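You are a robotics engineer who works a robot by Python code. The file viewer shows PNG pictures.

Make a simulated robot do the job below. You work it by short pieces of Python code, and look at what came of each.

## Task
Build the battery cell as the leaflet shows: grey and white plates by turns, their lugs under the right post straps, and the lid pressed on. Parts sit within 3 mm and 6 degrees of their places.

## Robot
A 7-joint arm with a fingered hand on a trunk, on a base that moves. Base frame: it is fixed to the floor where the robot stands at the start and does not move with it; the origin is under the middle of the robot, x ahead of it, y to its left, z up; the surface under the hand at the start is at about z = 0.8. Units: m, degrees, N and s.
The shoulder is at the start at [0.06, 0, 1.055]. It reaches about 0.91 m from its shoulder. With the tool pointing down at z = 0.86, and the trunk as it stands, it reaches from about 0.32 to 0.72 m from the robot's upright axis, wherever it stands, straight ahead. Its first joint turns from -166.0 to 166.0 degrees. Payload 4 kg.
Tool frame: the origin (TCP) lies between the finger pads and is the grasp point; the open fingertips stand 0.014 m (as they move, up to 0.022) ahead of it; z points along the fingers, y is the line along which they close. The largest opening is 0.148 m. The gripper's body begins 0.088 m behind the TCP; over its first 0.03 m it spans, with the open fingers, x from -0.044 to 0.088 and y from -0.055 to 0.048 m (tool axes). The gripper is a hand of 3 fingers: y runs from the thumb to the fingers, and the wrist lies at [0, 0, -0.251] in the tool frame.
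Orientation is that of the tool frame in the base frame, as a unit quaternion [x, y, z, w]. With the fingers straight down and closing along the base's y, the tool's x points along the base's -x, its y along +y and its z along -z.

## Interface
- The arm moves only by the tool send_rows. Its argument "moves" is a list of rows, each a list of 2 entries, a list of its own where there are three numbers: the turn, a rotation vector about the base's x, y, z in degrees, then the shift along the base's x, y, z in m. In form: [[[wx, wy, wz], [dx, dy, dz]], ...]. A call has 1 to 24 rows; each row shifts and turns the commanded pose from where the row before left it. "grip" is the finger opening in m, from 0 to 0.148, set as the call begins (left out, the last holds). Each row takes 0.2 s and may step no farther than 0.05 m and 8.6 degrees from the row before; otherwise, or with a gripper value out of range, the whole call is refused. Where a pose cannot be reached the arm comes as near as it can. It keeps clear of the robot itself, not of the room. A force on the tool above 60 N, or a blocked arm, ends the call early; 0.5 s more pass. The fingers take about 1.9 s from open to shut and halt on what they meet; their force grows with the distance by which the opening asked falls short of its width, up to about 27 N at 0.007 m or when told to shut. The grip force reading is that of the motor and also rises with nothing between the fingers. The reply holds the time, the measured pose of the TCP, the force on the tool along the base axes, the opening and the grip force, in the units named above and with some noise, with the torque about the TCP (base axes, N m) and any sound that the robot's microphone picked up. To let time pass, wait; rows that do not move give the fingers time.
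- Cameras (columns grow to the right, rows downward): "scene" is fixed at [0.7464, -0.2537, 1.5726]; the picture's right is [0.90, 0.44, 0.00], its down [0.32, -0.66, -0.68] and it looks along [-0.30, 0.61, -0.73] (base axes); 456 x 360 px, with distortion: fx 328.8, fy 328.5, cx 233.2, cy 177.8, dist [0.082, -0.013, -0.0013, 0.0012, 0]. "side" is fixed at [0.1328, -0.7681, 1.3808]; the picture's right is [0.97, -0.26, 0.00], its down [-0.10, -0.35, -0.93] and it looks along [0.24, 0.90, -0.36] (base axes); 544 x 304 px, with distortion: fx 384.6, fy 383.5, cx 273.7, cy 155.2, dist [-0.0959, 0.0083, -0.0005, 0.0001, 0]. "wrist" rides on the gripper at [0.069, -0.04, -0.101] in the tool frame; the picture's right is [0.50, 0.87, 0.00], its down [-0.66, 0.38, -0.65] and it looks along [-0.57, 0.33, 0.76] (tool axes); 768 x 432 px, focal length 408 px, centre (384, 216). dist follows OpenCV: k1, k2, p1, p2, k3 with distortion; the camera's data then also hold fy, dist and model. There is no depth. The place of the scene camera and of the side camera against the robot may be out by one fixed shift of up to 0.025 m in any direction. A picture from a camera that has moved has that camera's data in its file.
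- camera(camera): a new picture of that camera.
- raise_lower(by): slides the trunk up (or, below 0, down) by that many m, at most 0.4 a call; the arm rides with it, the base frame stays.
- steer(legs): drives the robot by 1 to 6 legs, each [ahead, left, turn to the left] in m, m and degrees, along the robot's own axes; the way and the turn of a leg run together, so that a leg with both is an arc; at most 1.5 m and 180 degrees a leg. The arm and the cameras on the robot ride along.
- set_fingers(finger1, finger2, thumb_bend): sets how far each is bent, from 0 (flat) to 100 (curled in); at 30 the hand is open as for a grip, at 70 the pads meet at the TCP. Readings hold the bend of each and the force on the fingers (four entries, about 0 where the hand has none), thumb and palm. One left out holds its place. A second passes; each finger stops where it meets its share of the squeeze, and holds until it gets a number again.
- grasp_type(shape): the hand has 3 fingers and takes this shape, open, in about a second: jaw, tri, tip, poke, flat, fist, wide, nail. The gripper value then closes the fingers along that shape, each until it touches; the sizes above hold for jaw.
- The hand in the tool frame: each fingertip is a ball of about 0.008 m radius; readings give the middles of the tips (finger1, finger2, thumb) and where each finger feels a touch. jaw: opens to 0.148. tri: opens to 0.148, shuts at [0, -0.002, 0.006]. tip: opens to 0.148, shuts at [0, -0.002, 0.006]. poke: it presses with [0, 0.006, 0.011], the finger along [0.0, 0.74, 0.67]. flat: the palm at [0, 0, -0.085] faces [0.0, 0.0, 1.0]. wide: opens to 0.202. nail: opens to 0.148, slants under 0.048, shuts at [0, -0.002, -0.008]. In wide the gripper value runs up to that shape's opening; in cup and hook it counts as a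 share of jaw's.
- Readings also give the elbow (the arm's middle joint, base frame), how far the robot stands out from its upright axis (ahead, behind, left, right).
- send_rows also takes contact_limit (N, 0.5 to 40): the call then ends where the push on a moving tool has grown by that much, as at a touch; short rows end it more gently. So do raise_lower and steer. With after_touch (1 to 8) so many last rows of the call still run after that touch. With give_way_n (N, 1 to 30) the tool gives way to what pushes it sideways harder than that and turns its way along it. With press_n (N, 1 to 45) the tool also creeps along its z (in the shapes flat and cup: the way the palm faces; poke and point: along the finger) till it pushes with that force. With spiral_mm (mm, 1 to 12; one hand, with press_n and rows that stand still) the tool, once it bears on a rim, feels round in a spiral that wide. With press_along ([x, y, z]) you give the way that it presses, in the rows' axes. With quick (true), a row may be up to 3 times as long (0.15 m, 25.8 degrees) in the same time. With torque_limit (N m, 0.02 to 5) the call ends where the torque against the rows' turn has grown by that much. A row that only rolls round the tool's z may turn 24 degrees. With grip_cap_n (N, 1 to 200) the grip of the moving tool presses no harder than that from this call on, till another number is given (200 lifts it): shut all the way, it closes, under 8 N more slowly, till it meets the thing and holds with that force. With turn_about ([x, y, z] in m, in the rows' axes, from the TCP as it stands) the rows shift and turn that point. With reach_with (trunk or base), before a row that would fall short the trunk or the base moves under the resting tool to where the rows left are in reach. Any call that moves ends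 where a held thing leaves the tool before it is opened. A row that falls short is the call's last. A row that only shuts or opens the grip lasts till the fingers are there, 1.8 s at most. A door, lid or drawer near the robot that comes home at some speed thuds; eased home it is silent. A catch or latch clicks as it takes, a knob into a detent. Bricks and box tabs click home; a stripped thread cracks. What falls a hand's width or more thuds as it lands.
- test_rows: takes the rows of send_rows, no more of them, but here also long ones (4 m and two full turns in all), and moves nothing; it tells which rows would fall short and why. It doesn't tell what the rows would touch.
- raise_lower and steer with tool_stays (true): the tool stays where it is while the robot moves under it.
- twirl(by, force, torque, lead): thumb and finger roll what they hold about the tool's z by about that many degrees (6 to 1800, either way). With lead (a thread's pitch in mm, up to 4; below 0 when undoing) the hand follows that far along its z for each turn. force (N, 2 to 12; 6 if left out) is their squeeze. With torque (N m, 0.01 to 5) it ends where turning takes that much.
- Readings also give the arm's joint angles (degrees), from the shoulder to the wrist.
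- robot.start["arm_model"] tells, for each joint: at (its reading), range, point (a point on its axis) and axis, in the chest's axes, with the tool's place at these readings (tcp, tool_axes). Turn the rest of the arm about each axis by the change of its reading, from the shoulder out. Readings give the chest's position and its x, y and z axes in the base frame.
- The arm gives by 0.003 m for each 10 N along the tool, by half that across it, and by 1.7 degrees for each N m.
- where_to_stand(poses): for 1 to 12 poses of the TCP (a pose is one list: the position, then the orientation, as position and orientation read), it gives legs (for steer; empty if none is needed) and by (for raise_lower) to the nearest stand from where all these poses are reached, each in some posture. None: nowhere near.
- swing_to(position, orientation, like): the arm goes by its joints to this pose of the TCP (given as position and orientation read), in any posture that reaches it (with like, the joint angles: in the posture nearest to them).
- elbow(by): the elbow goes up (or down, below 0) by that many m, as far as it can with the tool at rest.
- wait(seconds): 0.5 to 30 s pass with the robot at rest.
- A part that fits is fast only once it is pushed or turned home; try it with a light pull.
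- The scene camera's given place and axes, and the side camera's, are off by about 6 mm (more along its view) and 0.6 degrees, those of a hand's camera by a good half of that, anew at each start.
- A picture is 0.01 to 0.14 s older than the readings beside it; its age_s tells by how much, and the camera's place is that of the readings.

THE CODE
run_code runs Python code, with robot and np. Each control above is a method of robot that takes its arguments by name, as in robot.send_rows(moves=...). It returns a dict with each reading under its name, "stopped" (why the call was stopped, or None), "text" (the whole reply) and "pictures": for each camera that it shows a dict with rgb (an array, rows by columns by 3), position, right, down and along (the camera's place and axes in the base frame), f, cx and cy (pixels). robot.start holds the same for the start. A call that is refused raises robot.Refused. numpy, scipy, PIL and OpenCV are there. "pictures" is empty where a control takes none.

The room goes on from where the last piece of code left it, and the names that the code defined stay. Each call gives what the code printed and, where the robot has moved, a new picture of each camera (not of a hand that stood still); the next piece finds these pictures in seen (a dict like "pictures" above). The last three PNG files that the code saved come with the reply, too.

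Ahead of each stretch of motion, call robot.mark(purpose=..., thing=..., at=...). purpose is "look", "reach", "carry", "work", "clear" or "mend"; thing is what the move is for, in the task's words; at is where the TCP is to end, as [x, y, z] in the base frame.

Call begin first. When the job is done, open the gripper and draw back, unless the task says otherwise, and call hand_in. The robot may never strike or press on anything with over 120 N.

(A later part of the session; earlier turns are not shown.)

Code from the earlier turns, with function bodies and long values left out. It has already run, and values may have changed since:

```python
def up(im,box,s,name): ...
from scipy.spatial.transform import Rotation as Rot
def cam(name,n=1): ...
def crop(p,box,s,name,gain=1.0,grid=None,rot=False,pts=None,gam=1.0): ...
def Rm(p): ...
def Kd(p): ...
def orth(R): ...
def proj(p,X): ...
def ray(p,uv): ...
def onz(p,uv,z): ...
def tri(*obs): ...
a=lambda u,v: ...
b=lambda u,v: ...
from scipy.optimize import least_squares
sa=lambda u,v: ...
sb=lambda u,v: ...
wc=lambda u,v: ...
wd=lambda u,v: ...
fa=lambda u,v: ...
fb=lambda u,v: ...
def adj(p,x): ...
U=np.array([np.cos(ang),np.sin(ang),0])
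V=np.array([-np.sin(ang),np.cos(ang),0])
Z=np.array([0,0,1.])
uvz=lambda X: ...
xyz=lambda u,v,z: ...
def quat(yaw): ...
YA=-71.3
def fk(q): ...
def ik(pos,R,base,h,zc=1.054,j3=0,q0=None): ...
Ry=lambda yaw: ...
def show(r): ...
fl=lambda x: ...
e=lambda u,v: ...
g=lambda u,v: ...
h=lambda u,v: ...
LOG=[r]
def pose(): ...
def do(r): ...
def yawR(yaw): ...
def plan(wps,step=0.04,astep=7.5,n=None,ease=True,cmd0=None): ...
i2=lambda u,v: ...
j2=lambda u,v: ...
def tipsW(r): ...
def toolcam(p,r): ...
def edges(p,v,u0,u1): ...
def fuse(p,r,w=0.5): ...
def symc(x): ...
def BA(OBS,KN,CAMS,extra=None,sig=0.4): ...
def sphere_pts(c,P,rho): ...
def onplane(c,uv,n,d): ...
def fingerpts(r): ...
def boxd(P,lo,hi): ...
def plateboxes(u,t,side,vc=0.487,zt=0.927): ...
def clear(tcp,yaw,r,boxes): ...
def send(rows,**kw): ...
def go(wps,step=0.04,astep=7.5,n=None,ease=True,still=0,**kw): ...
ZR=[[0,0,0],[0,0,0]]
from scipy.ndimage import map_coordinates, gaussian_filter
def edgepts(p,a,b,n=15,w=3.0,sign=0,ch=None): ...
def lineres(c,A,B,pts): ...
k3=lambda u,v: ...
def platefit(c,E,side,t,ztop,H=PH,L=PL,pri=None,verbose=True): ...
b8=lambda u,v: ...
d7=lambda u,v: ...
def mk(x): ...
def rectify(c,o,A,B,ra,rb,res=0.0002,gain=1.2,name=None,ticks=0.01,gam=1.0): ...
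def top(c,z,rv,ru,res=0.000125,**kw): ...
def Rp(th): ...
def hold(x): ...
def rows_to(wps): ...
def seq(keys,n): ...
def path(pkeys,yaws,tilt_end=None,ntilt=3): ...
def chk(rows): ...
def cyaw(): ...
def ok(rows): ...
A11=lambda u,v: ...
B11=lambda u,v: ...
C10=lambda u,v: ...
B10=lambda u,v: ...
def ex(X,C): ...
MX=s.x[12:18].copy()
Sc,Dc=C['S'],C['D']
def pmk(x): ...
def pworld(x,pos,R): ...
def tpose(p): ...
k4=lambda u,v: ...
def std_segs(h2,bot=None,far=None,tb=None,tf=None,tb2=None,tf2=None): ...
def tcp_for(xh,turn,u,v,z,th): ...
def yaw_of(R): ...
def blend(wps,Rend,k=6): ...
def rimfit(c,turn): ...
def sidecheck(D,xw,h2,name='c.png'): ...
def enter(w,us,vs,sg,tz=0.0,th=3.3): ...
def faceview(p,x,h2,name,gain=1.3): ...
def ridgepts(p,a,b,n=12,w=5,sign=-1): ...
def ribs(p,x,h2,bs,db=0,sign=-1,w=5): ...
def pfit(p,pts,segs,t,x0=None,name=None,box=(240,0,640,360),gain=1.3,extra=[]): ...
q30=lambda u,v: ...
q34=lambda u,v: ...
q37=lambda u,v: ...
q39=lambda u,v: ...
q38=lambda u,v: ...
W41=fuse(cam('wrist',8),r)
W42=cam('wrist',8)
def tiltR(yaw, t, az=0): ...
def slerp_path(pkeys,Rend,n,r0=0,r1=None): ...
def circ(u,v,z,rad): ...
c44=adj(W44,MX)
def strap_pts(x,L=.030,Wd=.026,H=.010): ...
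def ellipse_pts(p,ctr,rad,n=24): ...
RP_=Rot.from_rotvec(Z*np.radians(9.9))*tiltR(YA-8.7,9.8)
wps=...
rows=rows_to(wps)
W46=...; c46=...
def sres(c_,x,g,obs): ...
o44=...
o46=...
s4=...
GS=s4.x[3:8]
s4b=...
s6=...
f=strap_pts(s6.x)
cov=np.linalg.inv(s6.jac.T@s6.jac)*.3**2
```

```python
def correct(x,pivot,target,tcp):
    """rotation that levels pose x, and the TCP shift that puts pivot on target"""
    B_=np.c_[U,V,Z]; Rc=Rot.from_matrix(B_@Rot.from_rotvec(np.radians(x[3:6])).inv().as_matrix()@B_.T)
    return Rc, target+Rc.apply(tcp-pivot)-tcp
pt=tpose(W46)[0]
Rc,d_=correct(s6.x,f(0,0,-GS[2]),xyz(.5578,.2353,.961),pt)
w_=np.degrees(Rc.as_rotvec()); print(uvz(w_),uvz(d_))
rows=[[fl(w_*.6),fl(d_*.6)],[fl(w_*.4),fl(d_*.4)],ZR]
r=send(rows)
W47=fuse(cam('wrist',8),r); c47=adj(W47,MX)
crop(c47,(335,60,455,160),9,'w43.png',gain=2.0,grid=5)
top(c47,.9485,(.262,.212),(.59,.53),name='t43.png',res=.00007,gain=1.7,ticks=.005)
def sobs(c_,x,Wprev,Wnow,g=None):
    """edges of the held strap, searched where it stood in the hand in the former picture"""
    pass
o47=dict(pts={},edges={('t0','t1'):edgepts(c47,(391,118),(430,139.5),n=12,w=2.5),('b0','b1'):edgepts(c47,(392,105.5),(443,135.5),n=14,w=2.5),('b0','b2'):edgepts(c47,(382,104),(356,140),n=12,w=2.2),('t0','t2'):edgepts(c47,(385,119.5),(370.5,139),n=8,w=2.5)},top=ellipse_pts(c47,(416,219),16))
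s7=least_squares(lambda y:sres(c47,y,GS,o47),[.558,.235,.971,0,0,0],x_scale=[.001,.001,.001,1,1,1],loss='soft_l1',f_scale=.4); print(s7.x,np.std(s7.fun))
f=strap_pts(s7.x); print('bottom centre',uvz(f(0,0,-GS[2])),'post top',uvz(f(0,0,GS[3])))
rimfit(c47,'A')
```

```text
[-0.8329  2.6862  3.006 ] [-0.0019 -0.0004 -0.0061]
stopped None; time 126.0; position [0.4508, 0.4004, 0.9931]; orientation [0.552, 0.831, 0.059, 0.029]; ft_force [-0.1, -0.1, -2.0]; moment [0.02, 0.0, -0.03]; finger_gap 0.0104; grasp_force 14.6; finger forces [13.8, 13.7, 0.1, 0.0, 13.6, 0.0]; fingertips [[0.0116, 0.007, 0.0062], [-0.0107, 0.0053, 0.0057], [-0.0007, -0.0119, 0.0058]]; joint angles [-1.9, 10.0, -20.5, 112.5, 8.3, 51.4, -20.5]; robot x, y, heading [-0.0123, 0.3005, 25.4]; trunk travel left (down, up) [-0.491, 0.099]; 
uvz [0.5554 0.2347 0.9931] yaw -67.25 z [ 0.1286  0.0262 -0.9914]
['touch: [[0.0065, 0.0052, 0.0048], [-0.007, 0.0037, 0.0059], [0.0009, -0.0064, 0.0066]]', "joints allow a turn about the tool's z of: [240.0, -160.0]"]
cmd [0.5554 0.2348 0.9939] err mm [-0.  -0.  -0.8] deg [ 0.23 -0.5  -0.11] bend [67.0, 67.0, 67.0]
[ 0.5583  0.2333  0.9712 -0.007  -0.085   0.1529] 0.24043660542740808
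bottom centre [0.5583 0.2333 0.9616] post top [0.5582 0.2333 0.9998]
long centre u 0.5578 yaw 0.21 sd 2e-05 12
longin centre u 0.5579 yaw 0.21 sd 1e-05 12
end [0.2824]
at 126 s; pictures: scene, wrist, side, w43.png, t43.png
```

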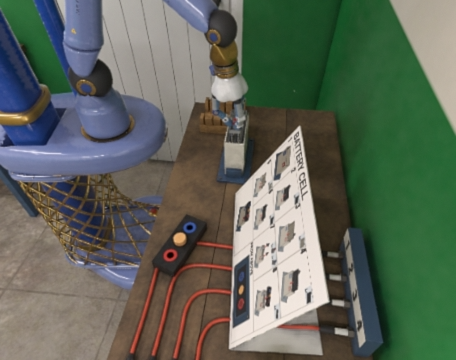

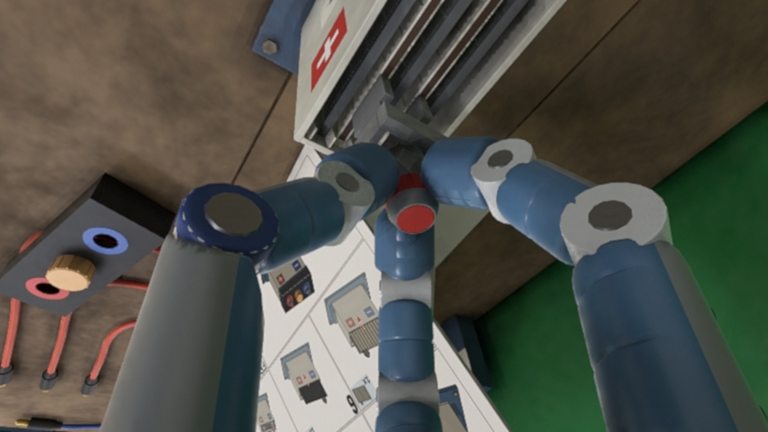

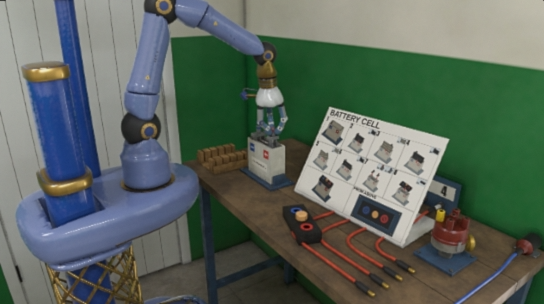

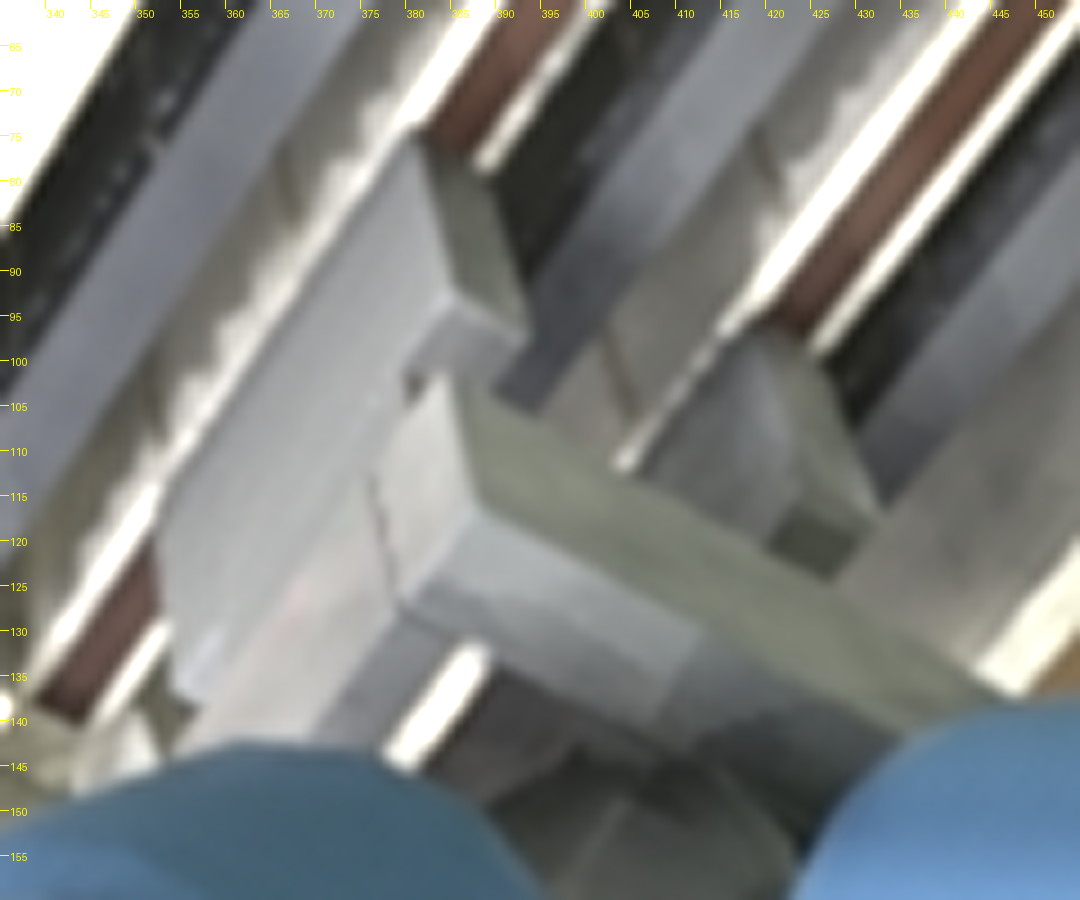

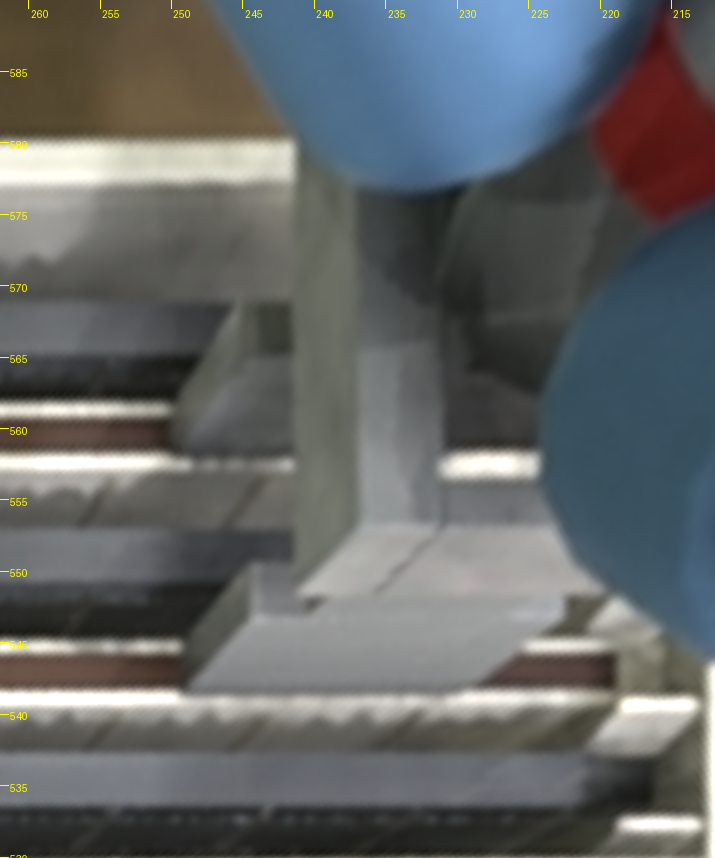

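```python
z0=uvz(np.array(r['position']))[2]
rows=[[[0,0,0],fl(xyz(-.0002,.0002,-.004))]]+[[[0,0,0],[0,0,-.004]]]*3
r=send(rows,contact_limit=5)
W48=fuse(cam('wrist',8),r); c48=adj(W48,MX)
crop(c48,(320,60,470,180),7,'w43.png',gain=2.0,grid=5)
o48=dict(pts={},edges={('t0','t1'):edgepts(c48,(391,118),(430,139.5),n=12,w=2.5),('b0','b1'):edgepts(c48,(392,105.5),(443,135.5),n=14,w=2.5),('b0','b2'):edgepts(c48,(382,104),(356,140),n=12,w=2.2),('t0','t2'):edgepts(c48,(385,119.5),(370.5,139),n=8,w=2.5)},top=ellipse_pts(c48,(416,219),16))
s8=least_squares(lambda y:sres(c48,y,GS,o48),[.558,.235,.958,0,0,0],x_scale=[.001,.001,.001,1,1,1],loss='soft_l1',f_scale=.4); print(s8.x,np.std(s8.fun))
f=strap_pts(s8.x); print('bottom centre',uvz(f(0,0,-GS[2])),'post top',uvz(f(0,0,GS[3])))
print(r['text'])
```

```text
stopped None; time 127.1; position [0.4502, 0.4008, 0.9796]; orientation [0.552, 0.831, 0.059, 0.029]; ft_force [0.6, 0.7, 0.6]; moment [0.02, 0.01, -0.01]; finger_gap 0.0105; grasp_force 15.4; finger forces [14.3, 14.2, 0.0, 0.0, 14.4, 0.0]; fingertips [[0.0122, 0.0066, 0.0051], [-0.0109, 0.0071, 0.0058], [-0.0005, -0.0119, 0.0053]]; joint angles [-1.6, 11.1, -20.2, 114.0, 9.0, 49.0, -21.1]; robot x, y, heading [-0.0123, 0.3005, 25.4]; trunk travel left (down, up) [-0.491, 0.099]; 
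uvz [0.5549 0.2353 0.9796] yaw -67.25 z [ 0.1286  0.0262 -0.9914]
['touch: [[0.0073, 0.0045, 0.0053], [-0.0063, 0.0042, 0.0059], [0.0011, -0.007, 0.0053]]', "joints allow a turn about the tool's z of: [240.0, -160.0]"]
cmd [0.5552 0.235  0.9779] err mm [-0.2  0.4  1.7] deg [ 0.23 -0.5  -0.11] bend [67.0, 67.0, 67.0]
[0.558  0.2348 0.9577 0.4518 0.6561 0.2236] 0.29657958973927445
bottom centre [0.5579 0.2349 0.9482] post top [0.5584 0.2346 0.9863]
time: 127.1
position: [0.4502, 0.4008, 0.9796]
orientation: [0.552, 0.831, 0.059, 0.029]
ft_force: [0.6, 0.7, 0.6]
moment: [0.02, 0.01, -0.01]
finger_gap: 0.0105
grasp_force: 15.4
shape: jaw
bend: [67.0, 67.0, 67.0]
finger forces: [14.3, 14.2, 0.0, 0.0, 14.4, 0.0]
fingertips: [[0.0122, 0.0066, 0.0051], [-0.0109, 0.0071, 0.0058], [-0.0005, -0.0119, 0.0053]]
touch: [[0.0073, 0.0045, 0.0053], [-0.0063, 0.0042, 0.0059], [0.0011, -0.007, 0.0053]]
joint angles: [-1.6, 11.1, -20.2, 114.0, 9.0, 49.0, -21.1]
elbow: [0.1318, 0.3581, 1.3786]
joints allow a turn about the tool's z of: [240.0, -160.0]
trunk travel left (down, up): [-0.491, 0.099]
robot x, y, heading: [-0.0123, 0.3005, 25.4]
stands out: [0.498, 0.332, 0.335, 0.313]
chest position: [-0.0131, 0.3015, 1.055]
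chest axes: [[0.9046, 0.4262, 0.0], [-0.4262, 0.9046, 0.0], [0.0, 0.0, 1.0]]
at 127 s; pictures: scene, wrist, side, w43.png
```

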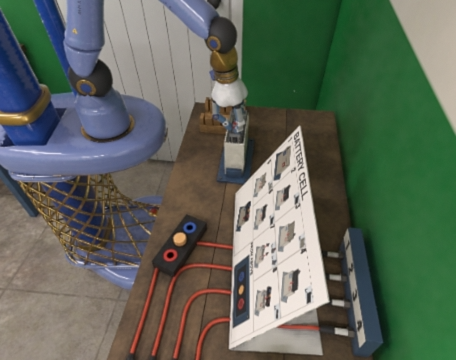

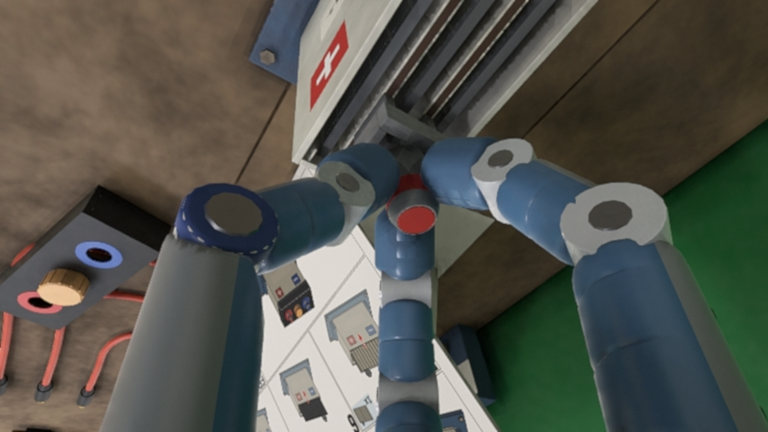

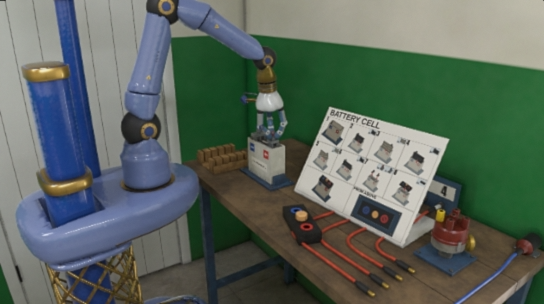

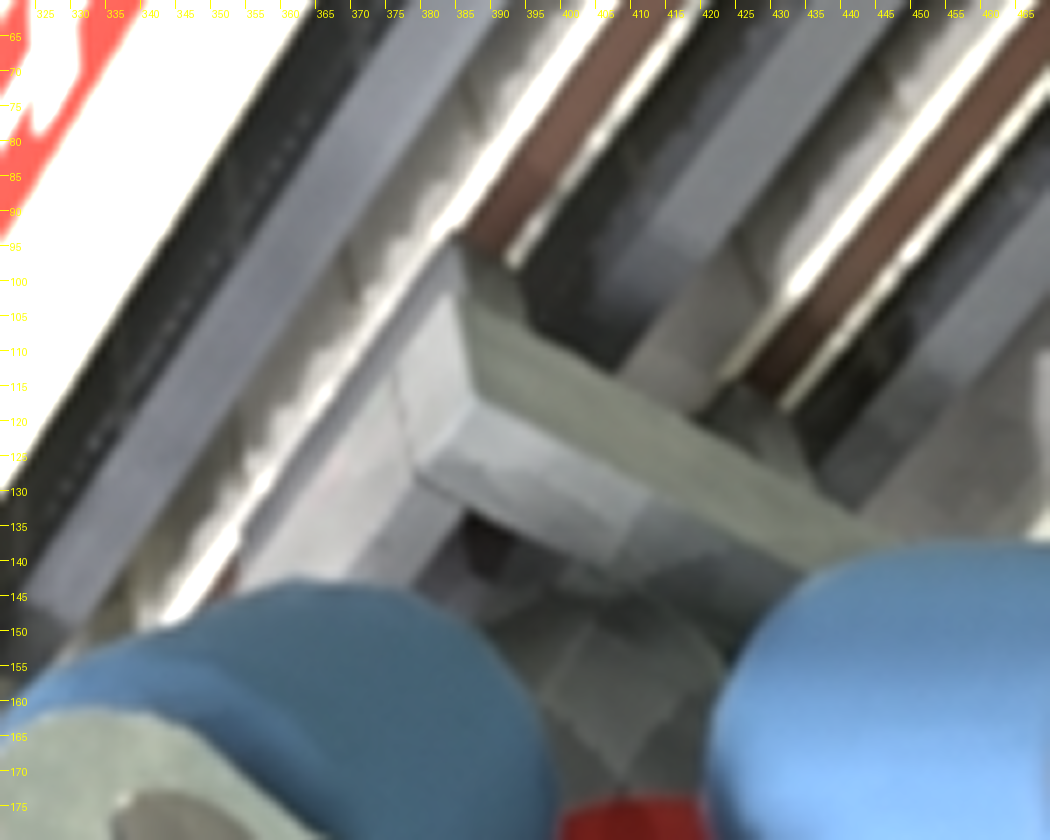

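```python
S48=dict(Sc); S48.update({k:v for k,v in cam('scene',10).items() if k in('rgb','f32')})
D48=dict(Dc); D48.update({k:v for k,v in cam('side',10).items() if k in('rgb','f32')})
crop(S48,(145,205,215,285),11,'s48.png',gain=1.8,grid=5,gam=.8)
crop(D48,(275,195,330,252),14,'d48.png',gain=1.8,grid=5,gam=.8)
crop(c48,(0,175,190,340),5,'w48.png',gain=1.8,grid=10,gam=.8)
```

```text
at 127 s; pictures: s48.png, d48.png, w48.png
```

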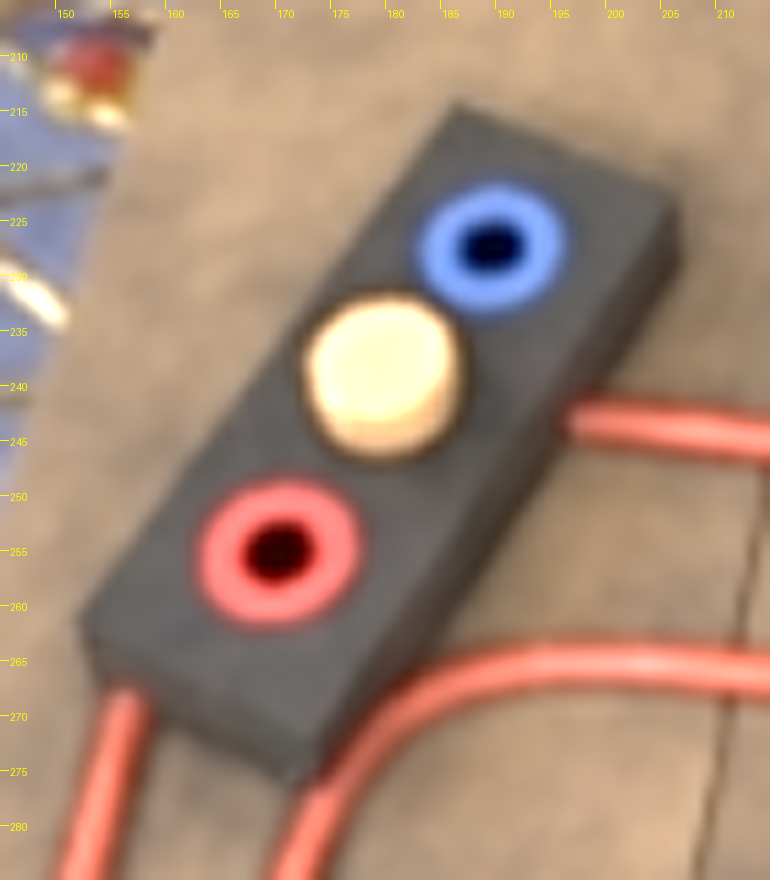

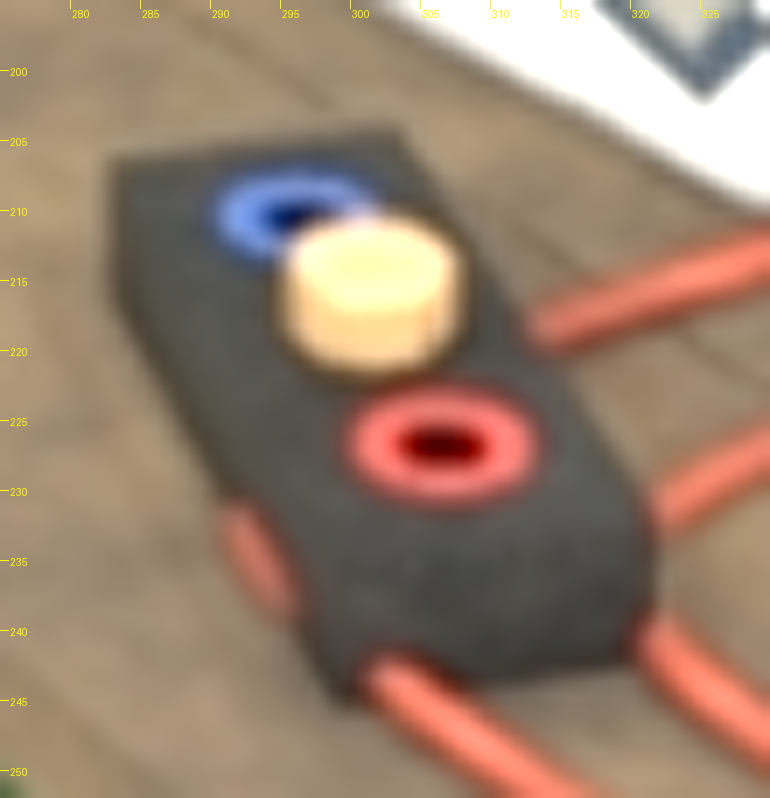

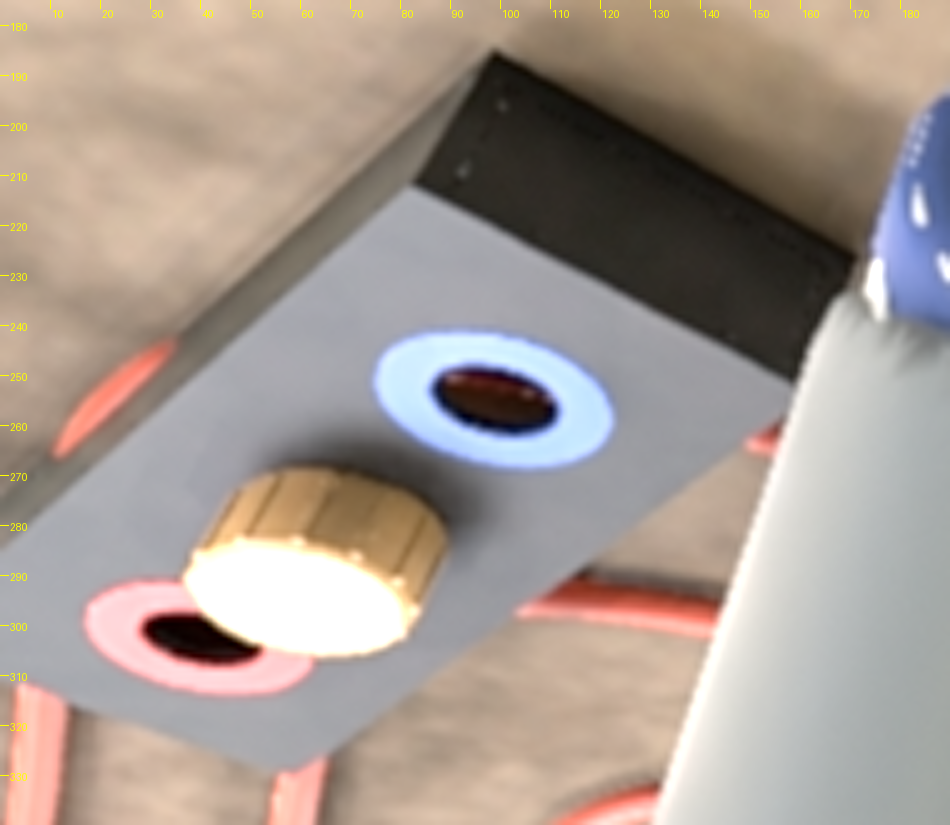

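```python
def lidpts(x,g):
    L,Wd,H,hp,ch=g; f=strap_pts(x)   # origin: middle of the top; a across, b along (toward blue)
    return dict(A=f(-Wd/2,L/2,0),B=f(Wd/2,L/2,0),C=f(Wd/2,-L/2,0),D=f(-Wd/2,-L/2,0),a=f(-Wd/2,L/2,-H),b=f(Wd/2,L/2,-H),c=f(Wd/2,-L/2,-H),d=f(-Wd/2,-L/2,-H),blue=f(0,hp,0),red=f(0,-hp,0),cap=f(0,0,ch))
LO=[(S48,dict(A=(186.5,214.3),B=(206.3,223.3),D=(152,261.3),blue=(189.7,227.4),red=(170.3,255.1),cap=(179.5,238),c=(172,277))),
    (D48,dict(A=(282.7,206.2),B=(303.5,204.2),a=(283,217),d=(299,245.7),blue=(296.3,210.5),red=(306.5,226.8),cap=(301.3,213.8))),
    (c48,dict(A=(82.5,211.8),a=(98.7,185),blue=(99,255),red=(41,302.5),C=(57.5,329),cap=(60.5,294.3)))]
def lres(y):
    P_=lidpts([y[0],y[1],y[2],0,0,y[3]],y[4:9]); res=[]
    for i,(c_,o) in enumerate(LO):
        for k,q in o.items(): res+=list(proj(c_,P_[k])[0]-q+y[9+2*i:11+2*i])
    return np.r_[res,y[9:]*np.array([1,1,1,1,.5,.5]),(y[2]-y[6]-.801)*1000]
sl=least_squares(lres,np.r_[.452,-.062,.835,-19.7,.16,.065,.034,.045,.013,np.zeros(6)],x_scale=np.r_[[.001]*3,1,[.001]*5,np.ones(6)])
print(sl.x,sl.fun.round(1))
top(c48,sl.x[2],(.04,-.16),(.53,.38),name='t43.png',res=.0002,gain=1.5)
c42=adj(fuse(W42,LOG[-12] if False else W41['r']),MX)
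crop(W42,(260,280,370,395),8,'w42.png',gain=1.8,grid=10,gam=.8)
```

```text
[  0.4513  -0.0633   0.8336 -19.8235   0.1559   0.0614   0.032    0.0446   0.0153  -0.0152  -0.4249  -0.0934  -0.0369   0.0845   1.9657] [-0.4 -0.1 -0.5 -0.7 -0.6  0.  -0.4  0.3 -0.3  0.1 -0.2 -0.3  2.5  1.   0.3  0.4 -0.4 -0.1 -0.2 -0.9 -0.1  0.2  0.2  0.3  0.   0.2  0.2 -0.1 -0.1  1.1  0.6
 -0.1 -0.  -0.6 -0.5 -1.1  0.2  0.5 -0.3 -0.3 -0.  -0.4 -0.1 -0.   0.   1.   0.5]
at 127 s; pictures: t43.png, w42.png
```

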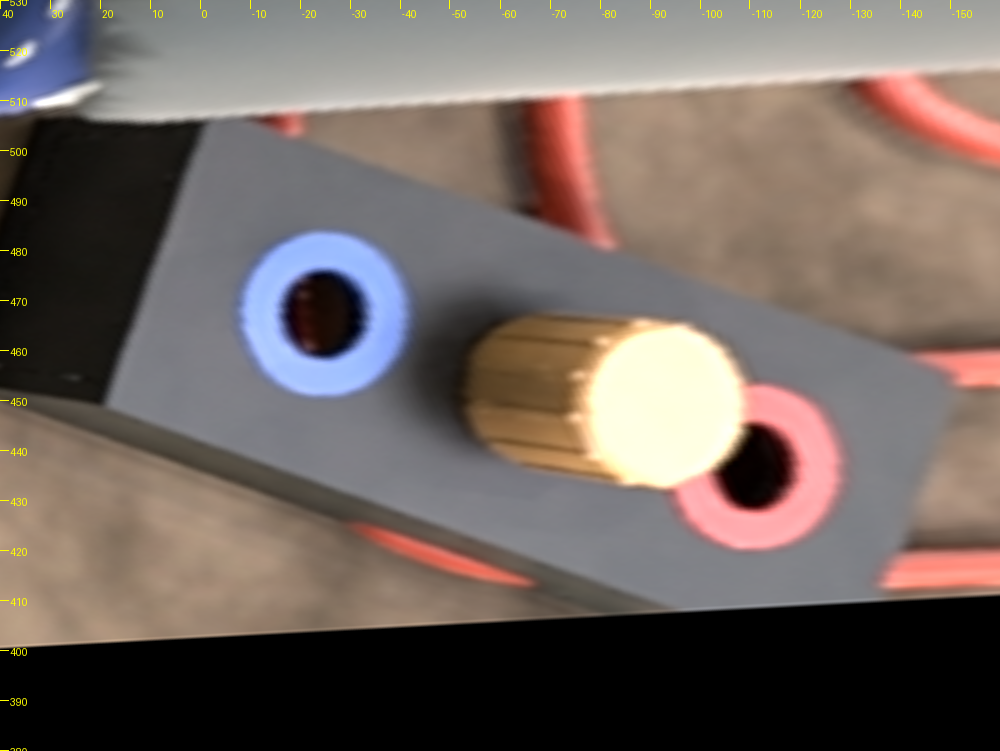

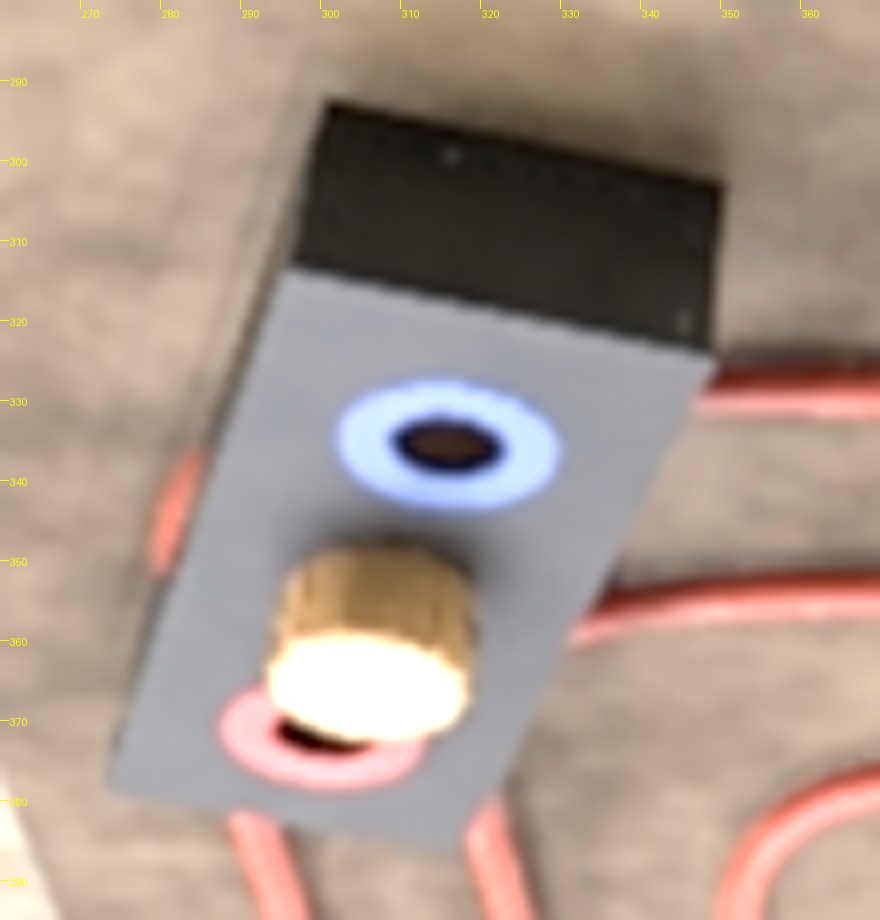

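```python
seenr=set()
for r_ in LOG:
    T_=np.array(r_['fingertips']); k_=round(r_['finger_gap'],3)
    if k_ not in seenr and r_['grasp_force']<1: seenr.add(k_); print(k_,np.hypot(T_[:,0],T_[:,1]).round(4),T_[:,2])
robot.mark(purpose='clear',thing='red post strap',at=fl(xyz(.553,.234,1.016)))
r=send([ZR,ZR,[[0,0,0],fl(xyz(-.0005,0,.010))],[[0,0,0],fl(xyz(-.001,0,.018))],[[0,0,0],fl(xyz(-.001,0,.010))]],grip=.046)
W49=fuse(cam('wrist',8),r); c49=adj(W49,MX)
crop(c49,(290,0,500,200),5,'w43.png',gain=1.6,grid=10)
top(c49,.9582,(.262,.212),(.59,.53),name='t43.png',res=.00007,gain=1.7,ticks=.005)
```

```text
0.148 [0.0823 0.0823 0.0814] [0.006  0.0063 0.0062]
0.032 [0.0233 0.0225 0.0238] [0.0056 0.005  0.0054]
0.023 [0.0107 0.0101 0.0127] [0.0019 0.0019 0.0023]
0.029 [0.0216 0.0218 0.0228] [0.0066 0.0065 0.0061]
0.027 [0.0214 0.0209 0.0204] [0.0066 0.0056 0.0058]
0.028 [0.0219 0.0209 0.022 ] [0.0064 0.0056 0.0054]
0.036 [0.0259 0.0259 0.0267] [0.0057 0.0052 0.0054]
stopped None; time 129.5; position [0.4477, 0.4012, 1.0151]; orientation [0.552, 0.831, 0.059, 0.029]; ft_force [-0.1, -0.1, -0.4]; moment [-0.01, -0.05, 0.03]; finger_gap 0.0467; grasp_force 0.0; finger forces [0.1, 0.1, 0.0, 0.0, 0.1, 0.0]; fingertips [[0.0275, 0.015, 0.0058], [-0.0267, 0.0162, 0.0062], [0.0003, -0.031, 0.0056]]; joint angles [-2.2, 7.8, -20.4, 110.9, 6.9, 55.0, -19.1]; robot x, y, heading [-0.0123, 0.3005, 25.4]; trunk travel left (down, up) [-0.491, 0.099]; 
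uvz [0.5527 0.2365 1.0151] yaw -67.25 z [ 0.1286  0.0262 -0.9914]
["joints allow a turn about the tool's z of: [240.0, -150.0]"]
cmd [0.5527 0.235  1.0159] err mm [ 0.   1.5 -0.8] deg [ 0.23 -0.5  -0.11] bend [58.0, 58.0, 57.0]
at 130 s; pictures: scene, wrist, side, w43.png, t43.png
```

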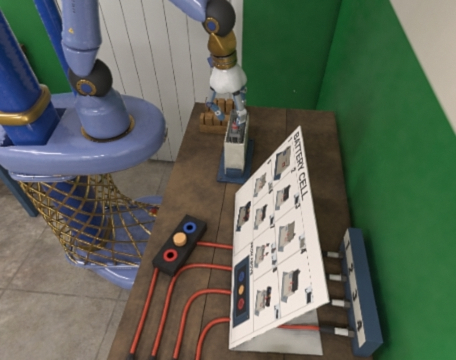

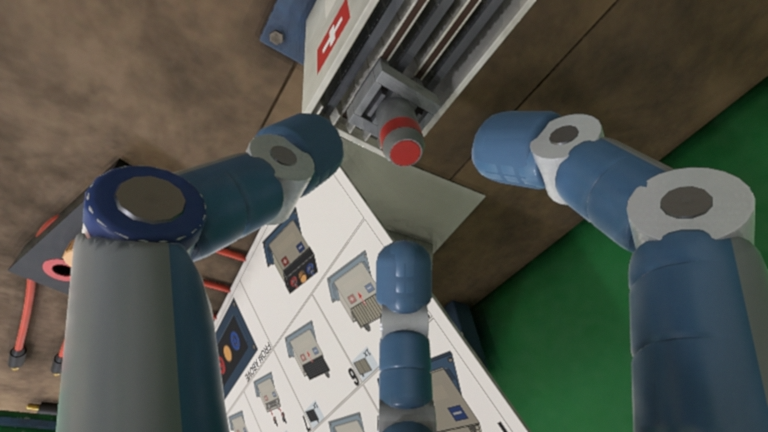

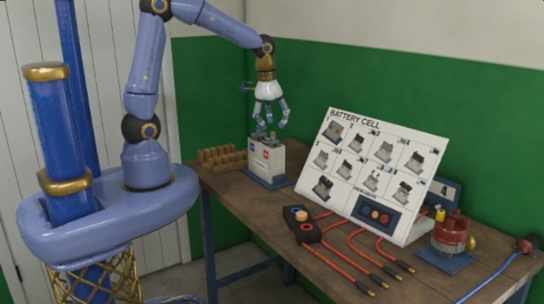

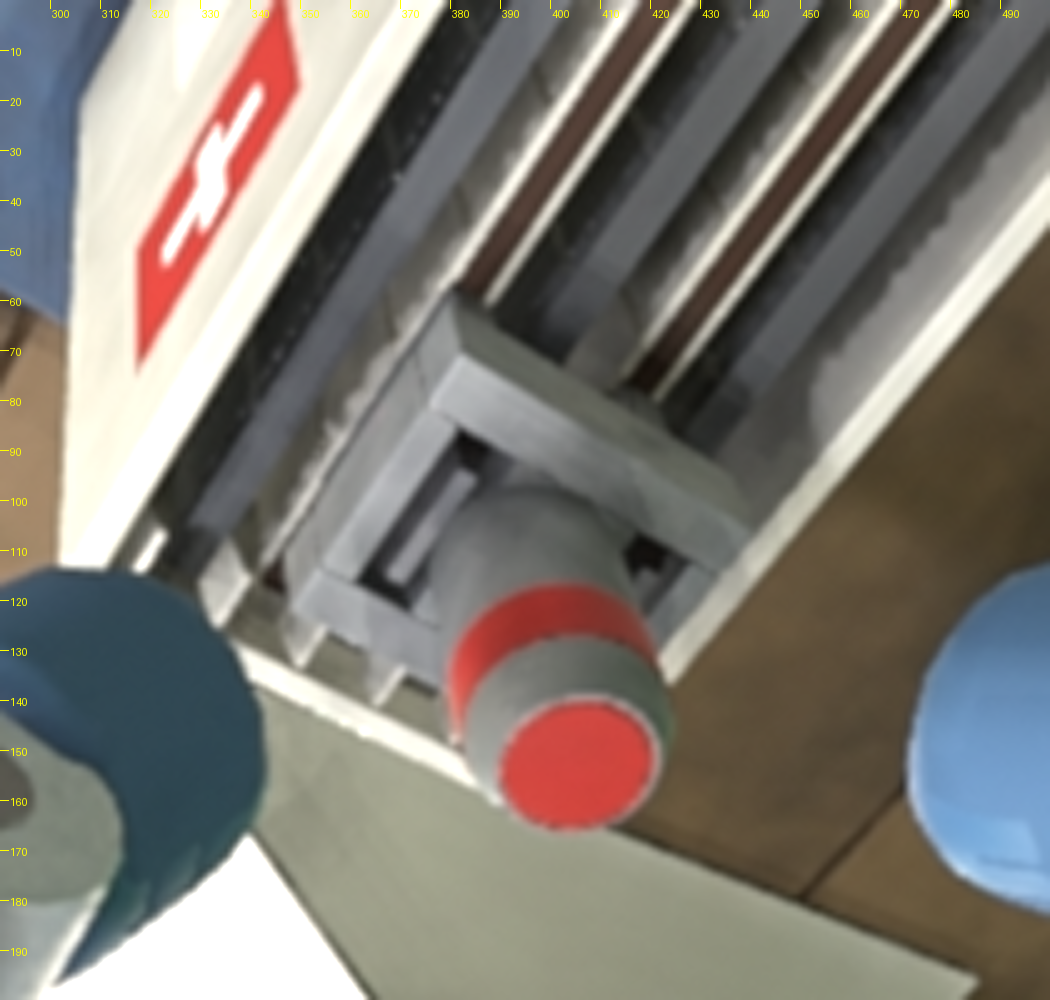

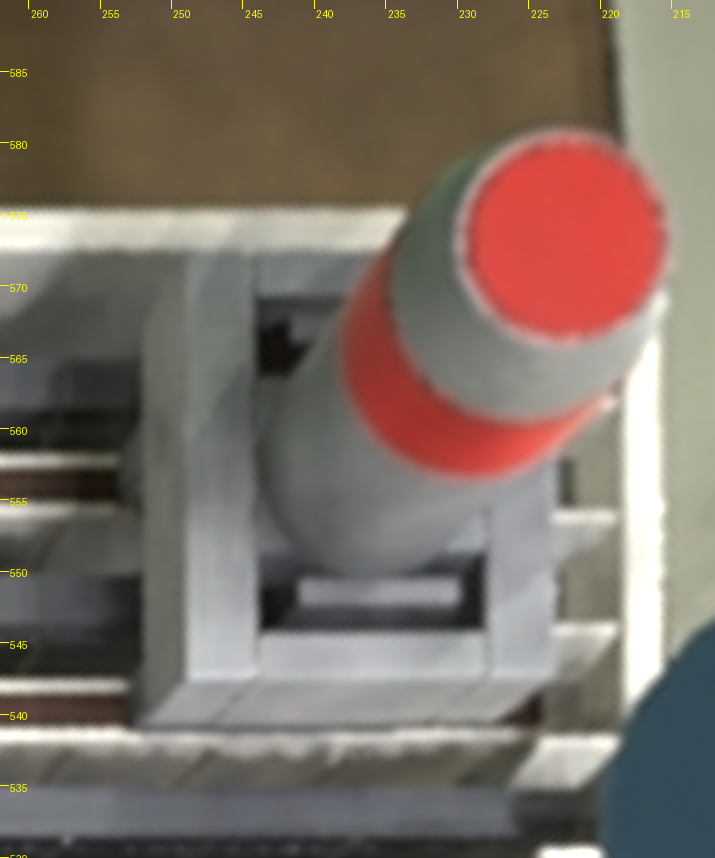

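```python
E_=ellipse_pts(c49,(405.5,153),14); G=np.array([uvz(onz(c49,q,.9868)) for q in E_]); A_=np.c_[2*G[:,:2],np.ones(len(G))]; s_=np.linalg.lstsq(A_,(G[:,:2]**2).sum(1),rcond=None)[0]; print('red post top',s_[:2]); rimfit(c49,'A')
robot.mark(purpose='reach',thing='lid',at=fl(xyz(.4513,-.0633,.8486)))
wps=slerp_path([(1,(.548,.222,1.020)),(2,(.537,.190,1.020)),(4,(.508,.105,1.003)),(6,(.478,.022,.965)),(8,(.457,-.043,.915)),(9,(.452,-.059,.892)),(10,(.4513,-.0633,.880))],yawR(YA-19.8),10,0,9)
rows=rows_to(wps)
if ok(rows):
    r=send(rows)
    W50=fuse(cam('wrist',8),r); c50=adj(W50,MX)
    top(c50,.8336,(.04,-.16),(.53,.38),name='t43.png',res=.0002,gain=1.5)
    crop(c50,(0,0,768,432),1.5,'w43.png',gain=1.3,grid=20,pts=proj(c50,list(lidpts([.4513,-.0633,.8336,0,0,-19.8],sl.x[4:9]).values())))
```

```text
red post top [0.5574 0.2364]
long centre u 0.558 yaw 0.21 sd 2e-05 12
longin centre u 0.5582 yaw 0.19 sd 1e-05 12
end [0.2811 0.2822]
0.0485 3.47 10 every row is in reach
stopped None; time 132.1; position [0.4469, 0.0838, 0.8785]; orientation [0.714, 0.7, 0.002, 0.003]; ft_force [-0.2, 0.2, 0.4]; moment [0.03, 0.0, 0.01]; finger_gap 0.0468; grasp_force 0.1; finger forces [0.1, 0.0, 0.0, 0.0, 0.0, 0.1]; fingertips [[0.0275, 0.015, 0.0058], [-0.0267, 0.0162, 0.0062], [0.0003, -0.031, 0.0056]]; joint angles [32.8, 35.3, -31.1, 100.9, 23.3, 49.8, -48.0]; robot x, y, heading [-0.0123, 0.3005, 25.4]; trunk travel left (down, up) [-0.491, 0.099]; 
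uvz [ 0.4502 -0.0639  0.8785] yaw -91.13 z [ 0.0062 -0.0037 -1.    ]
["joints allow a turn about the tool's z of: [250.0, -190.0]"]
cmd [ 0.4513 -0.0633  0.88  ] err mm [-1.1 -0.6 -1.5] deg [-0.21 -0.36 -0.03] bend [58.0, 58.0, 57.0]
at 132 s; pictures: scene, wrist, side, t43.png, w43.png
```

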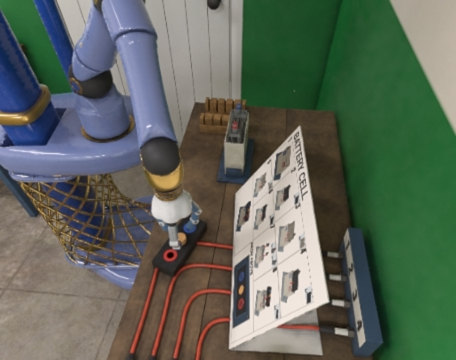

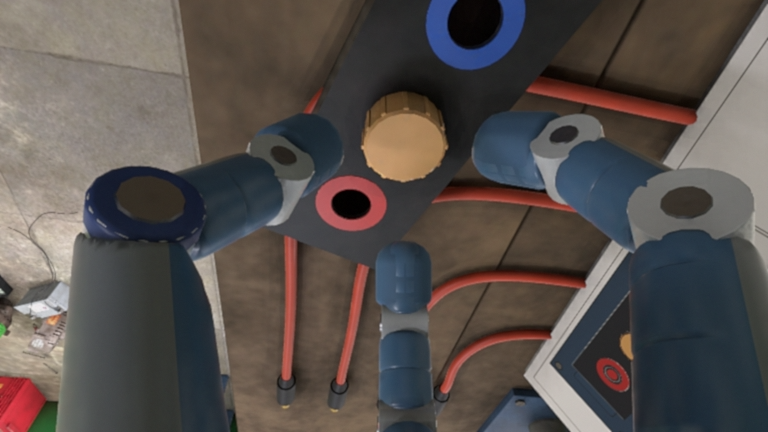

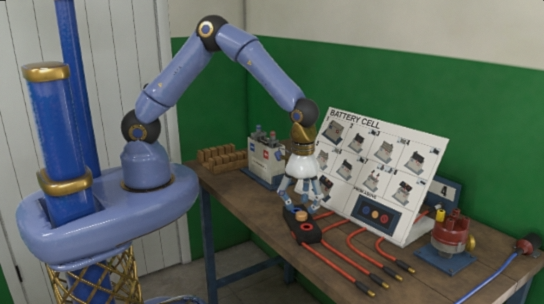

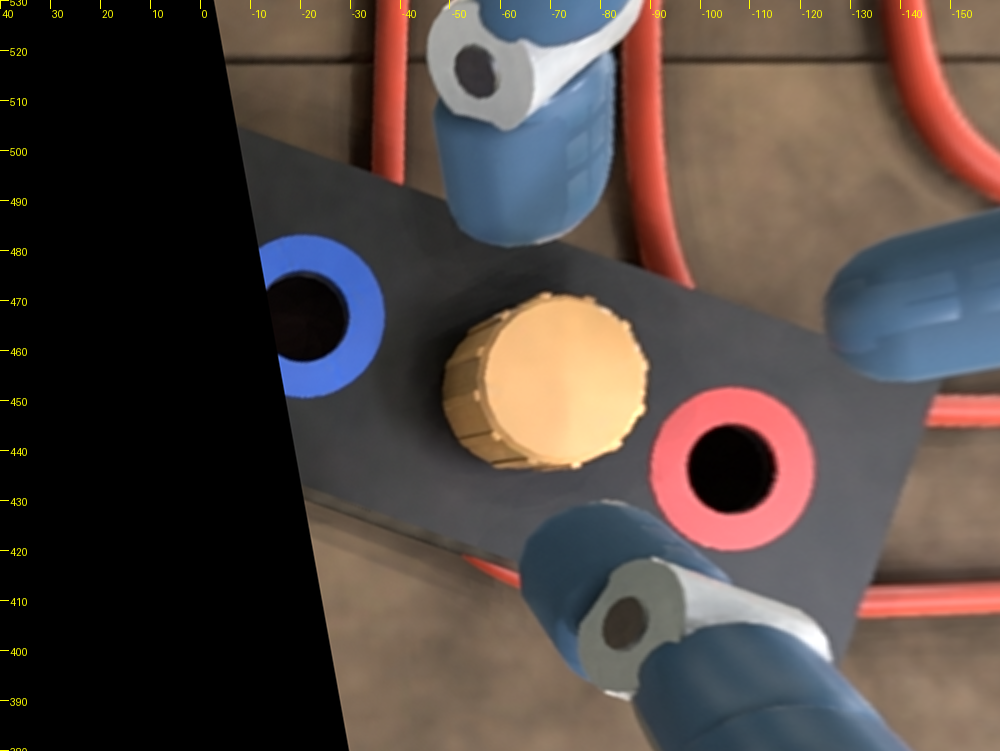

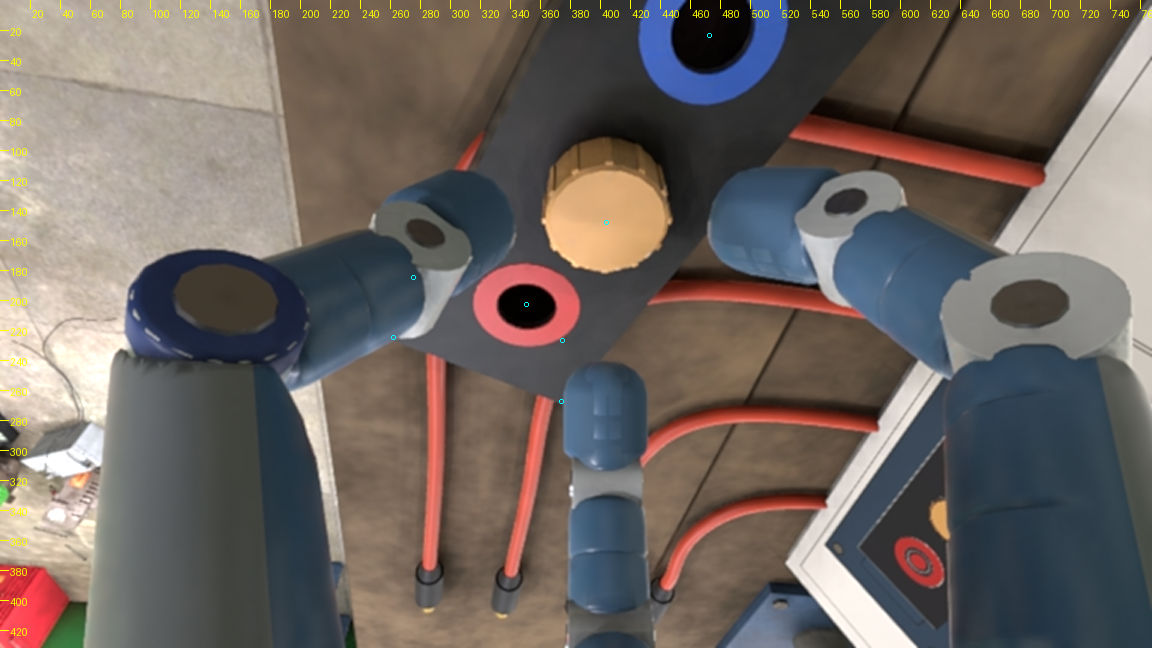

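```python
def ring_edges(c_,ctr,rad,nrm_pts,n=36,w=3.,chan=None,minq=12):
    """edge points near a projected circle; ctr, axes given by function nrm_pts(a,b)"""
    im=c_['f32']; out=[]; ss=np.arange(-w,w+.01,.2)
    for t in np.linspace(0,2*np.pi,n,endpoint=False):
        q0=proj(c_,nrm_pts(ctr[0]+rad*np.cos(t),ctr[1]+rad*np.sin(t)))[0]; q1=proj(c_,nrm_pts(ctr[0]+rad*np.cos(t+.01),ctr[1]+rad*np.sin(t+.01)))[0]
        if not(w+1<q0[1]<430-w): continue
        tt=(q1-q0)/np.linalg.norm(q1-q0); nn=np.array([-tt[1],tt[0]]); Q=q0+ss[:,None]*nn
        pr=np.stack([map_coordinates(im[...,k],[Q[:,1]-.5,Q[:,0]-.5],order=1) for k in range(3)],1)
        gr=np.gradient(gaussian_filter(pr,(2,0)),axis=0)/.2; gm=np.abs(gr@chan) if chan is not None else np.linalg.norm(gr,axis=1)
        i=np.argmax(gm)
        if i<3 or i>len(ss)-4 or gm[i]<minq: continue
        wt=np.maximum(gm-.6*gm[i],0)*(np.abs(ss-ss[i])<1.6); out.append(q0+nn*(wt@ss/wt.sum()))
    return np.array(out)
def lid_obs(c_,x,g,w=3.5,red=True,sides=None):
    f=strap_pts(x); fp=lambda a,b:f(a,b,0)
    o=dict(blue=ring_edges(c_,(0,.045),g['ro'],fp,w=w,chan=np.array([-.3,.2,.9])))
    if red: o['red']=ring_edges(c_,(0,-.045),g['ro'],fp,w=w,chan=np.array([1,.1,.1]))
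    for nm,(a0,b0,a1,b1) in (sides or {}).items():
        a_,b_=proj(c_,[fp(a0,b0),fp(a1,b1)]); o[nm]=edgepts(c_,a_,b_,n=14,w=w)
    return o
def lid_res(c_,x,g,o):
    f=strap_pts(x); O=f(0,0,0); Rl=np.c_[f(1,0,0)-O,f(0,1,0)-O,f(0,0,1)-O]; res=[]
    for nm,Q in o.items():
        h_=g['ch'] if nm=='cap' else 0
        for q in Q:
            v_=Rl.T@ray(c_,q); p_=Rl.T@(c_['position']-O); X_=p_+v_*(h_-p_[2])/v_[2]
            e={'blue':lambda:np.hypot(X_[0],X_[1]-.045)-g['ro'],'red':lambda:np.hypot(X_[0],X_[1]+.045)-g['ro'],'cap':lambda:np.hypot(X_[0],X_[1])-g['cr'],
               'far':lambda:X_[0]-g['W']/2,'far2':lambda:X_[0]-g['W']/2,'near':lambda:X_[0]+g['W']/2,'endr':lambda:X_[1]+g['L']/2}[nm]()
            res.append(e*1000)
    return np.array(res)
LG=dict(ro=.0162,W=.062,L=.158,ch=.013,cr=.015)
x50=np.array([.4516,-.0636,.8336,0,0,-19.5])
o50=lid_obs(c50,x50,LG,sides=dict(far=(.031,.018,.031,.05),far2=(.031,-.008,.031,-.055),near=(-.031,.0,-.031,.025),endr=(-.02,-.079,.025,-.079)))
fp=strap_pts(x50); o50['cap']=ring_edges(c50,(0,0),.015,lambda a,b:fp(a,b,.0135),w=4,n=40)
def mkg(y): return dict(ro=y[0],W=y[1],L=y[2],ch=y[3],cr=y[4])
s50=least_squares(lambda y:lid_res(c50,[y[0],y[1],y[2],0,0,y[3]],mkg(y[4:]),o50),[.4516,-.0636,.8336,-19.5,.016,.062,.158,.013,.015],x_scale=[.001]*3+[1]+[.001]*5,loss='soft_l1',f_scale=.1)
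print(s50.x,np.median(np.abs(s50.fun)),{k:len(v) for k,v in o50.items()}); LG=mkg(s50.x[4:])
s50b=least_squares(lambda y:lid_res(c50,y,LG,o50),x50,x_scale=[.001]*3+[1]*3,loss='soft_l1',f_scale=.1); print(s50b.x)
print(uvz(tpose(W50)[0]))
crop(c50,(260,0,600,280),3.5,'w43.png',gain=1.5,grid=20,pts=np.vstack(list(o50.values())))
```

```text
[  0.4512  -0.0625   0.8354 -19.5786   0.0161   0.0626   0.1562   0.0147   0.015 ] 0.08530213385828794 {'blue': 23, 'red': 36, 'far': 11, 'far2': 14, 'near': 13, 'endr': 14, 'cap': 40}
[  0.4512  -0.0624   0.8355   0.0628   0.127  -19.5614]
[ 0.4514 -0.0636  0.8791]
at 132 s; pictures: w43.png
```

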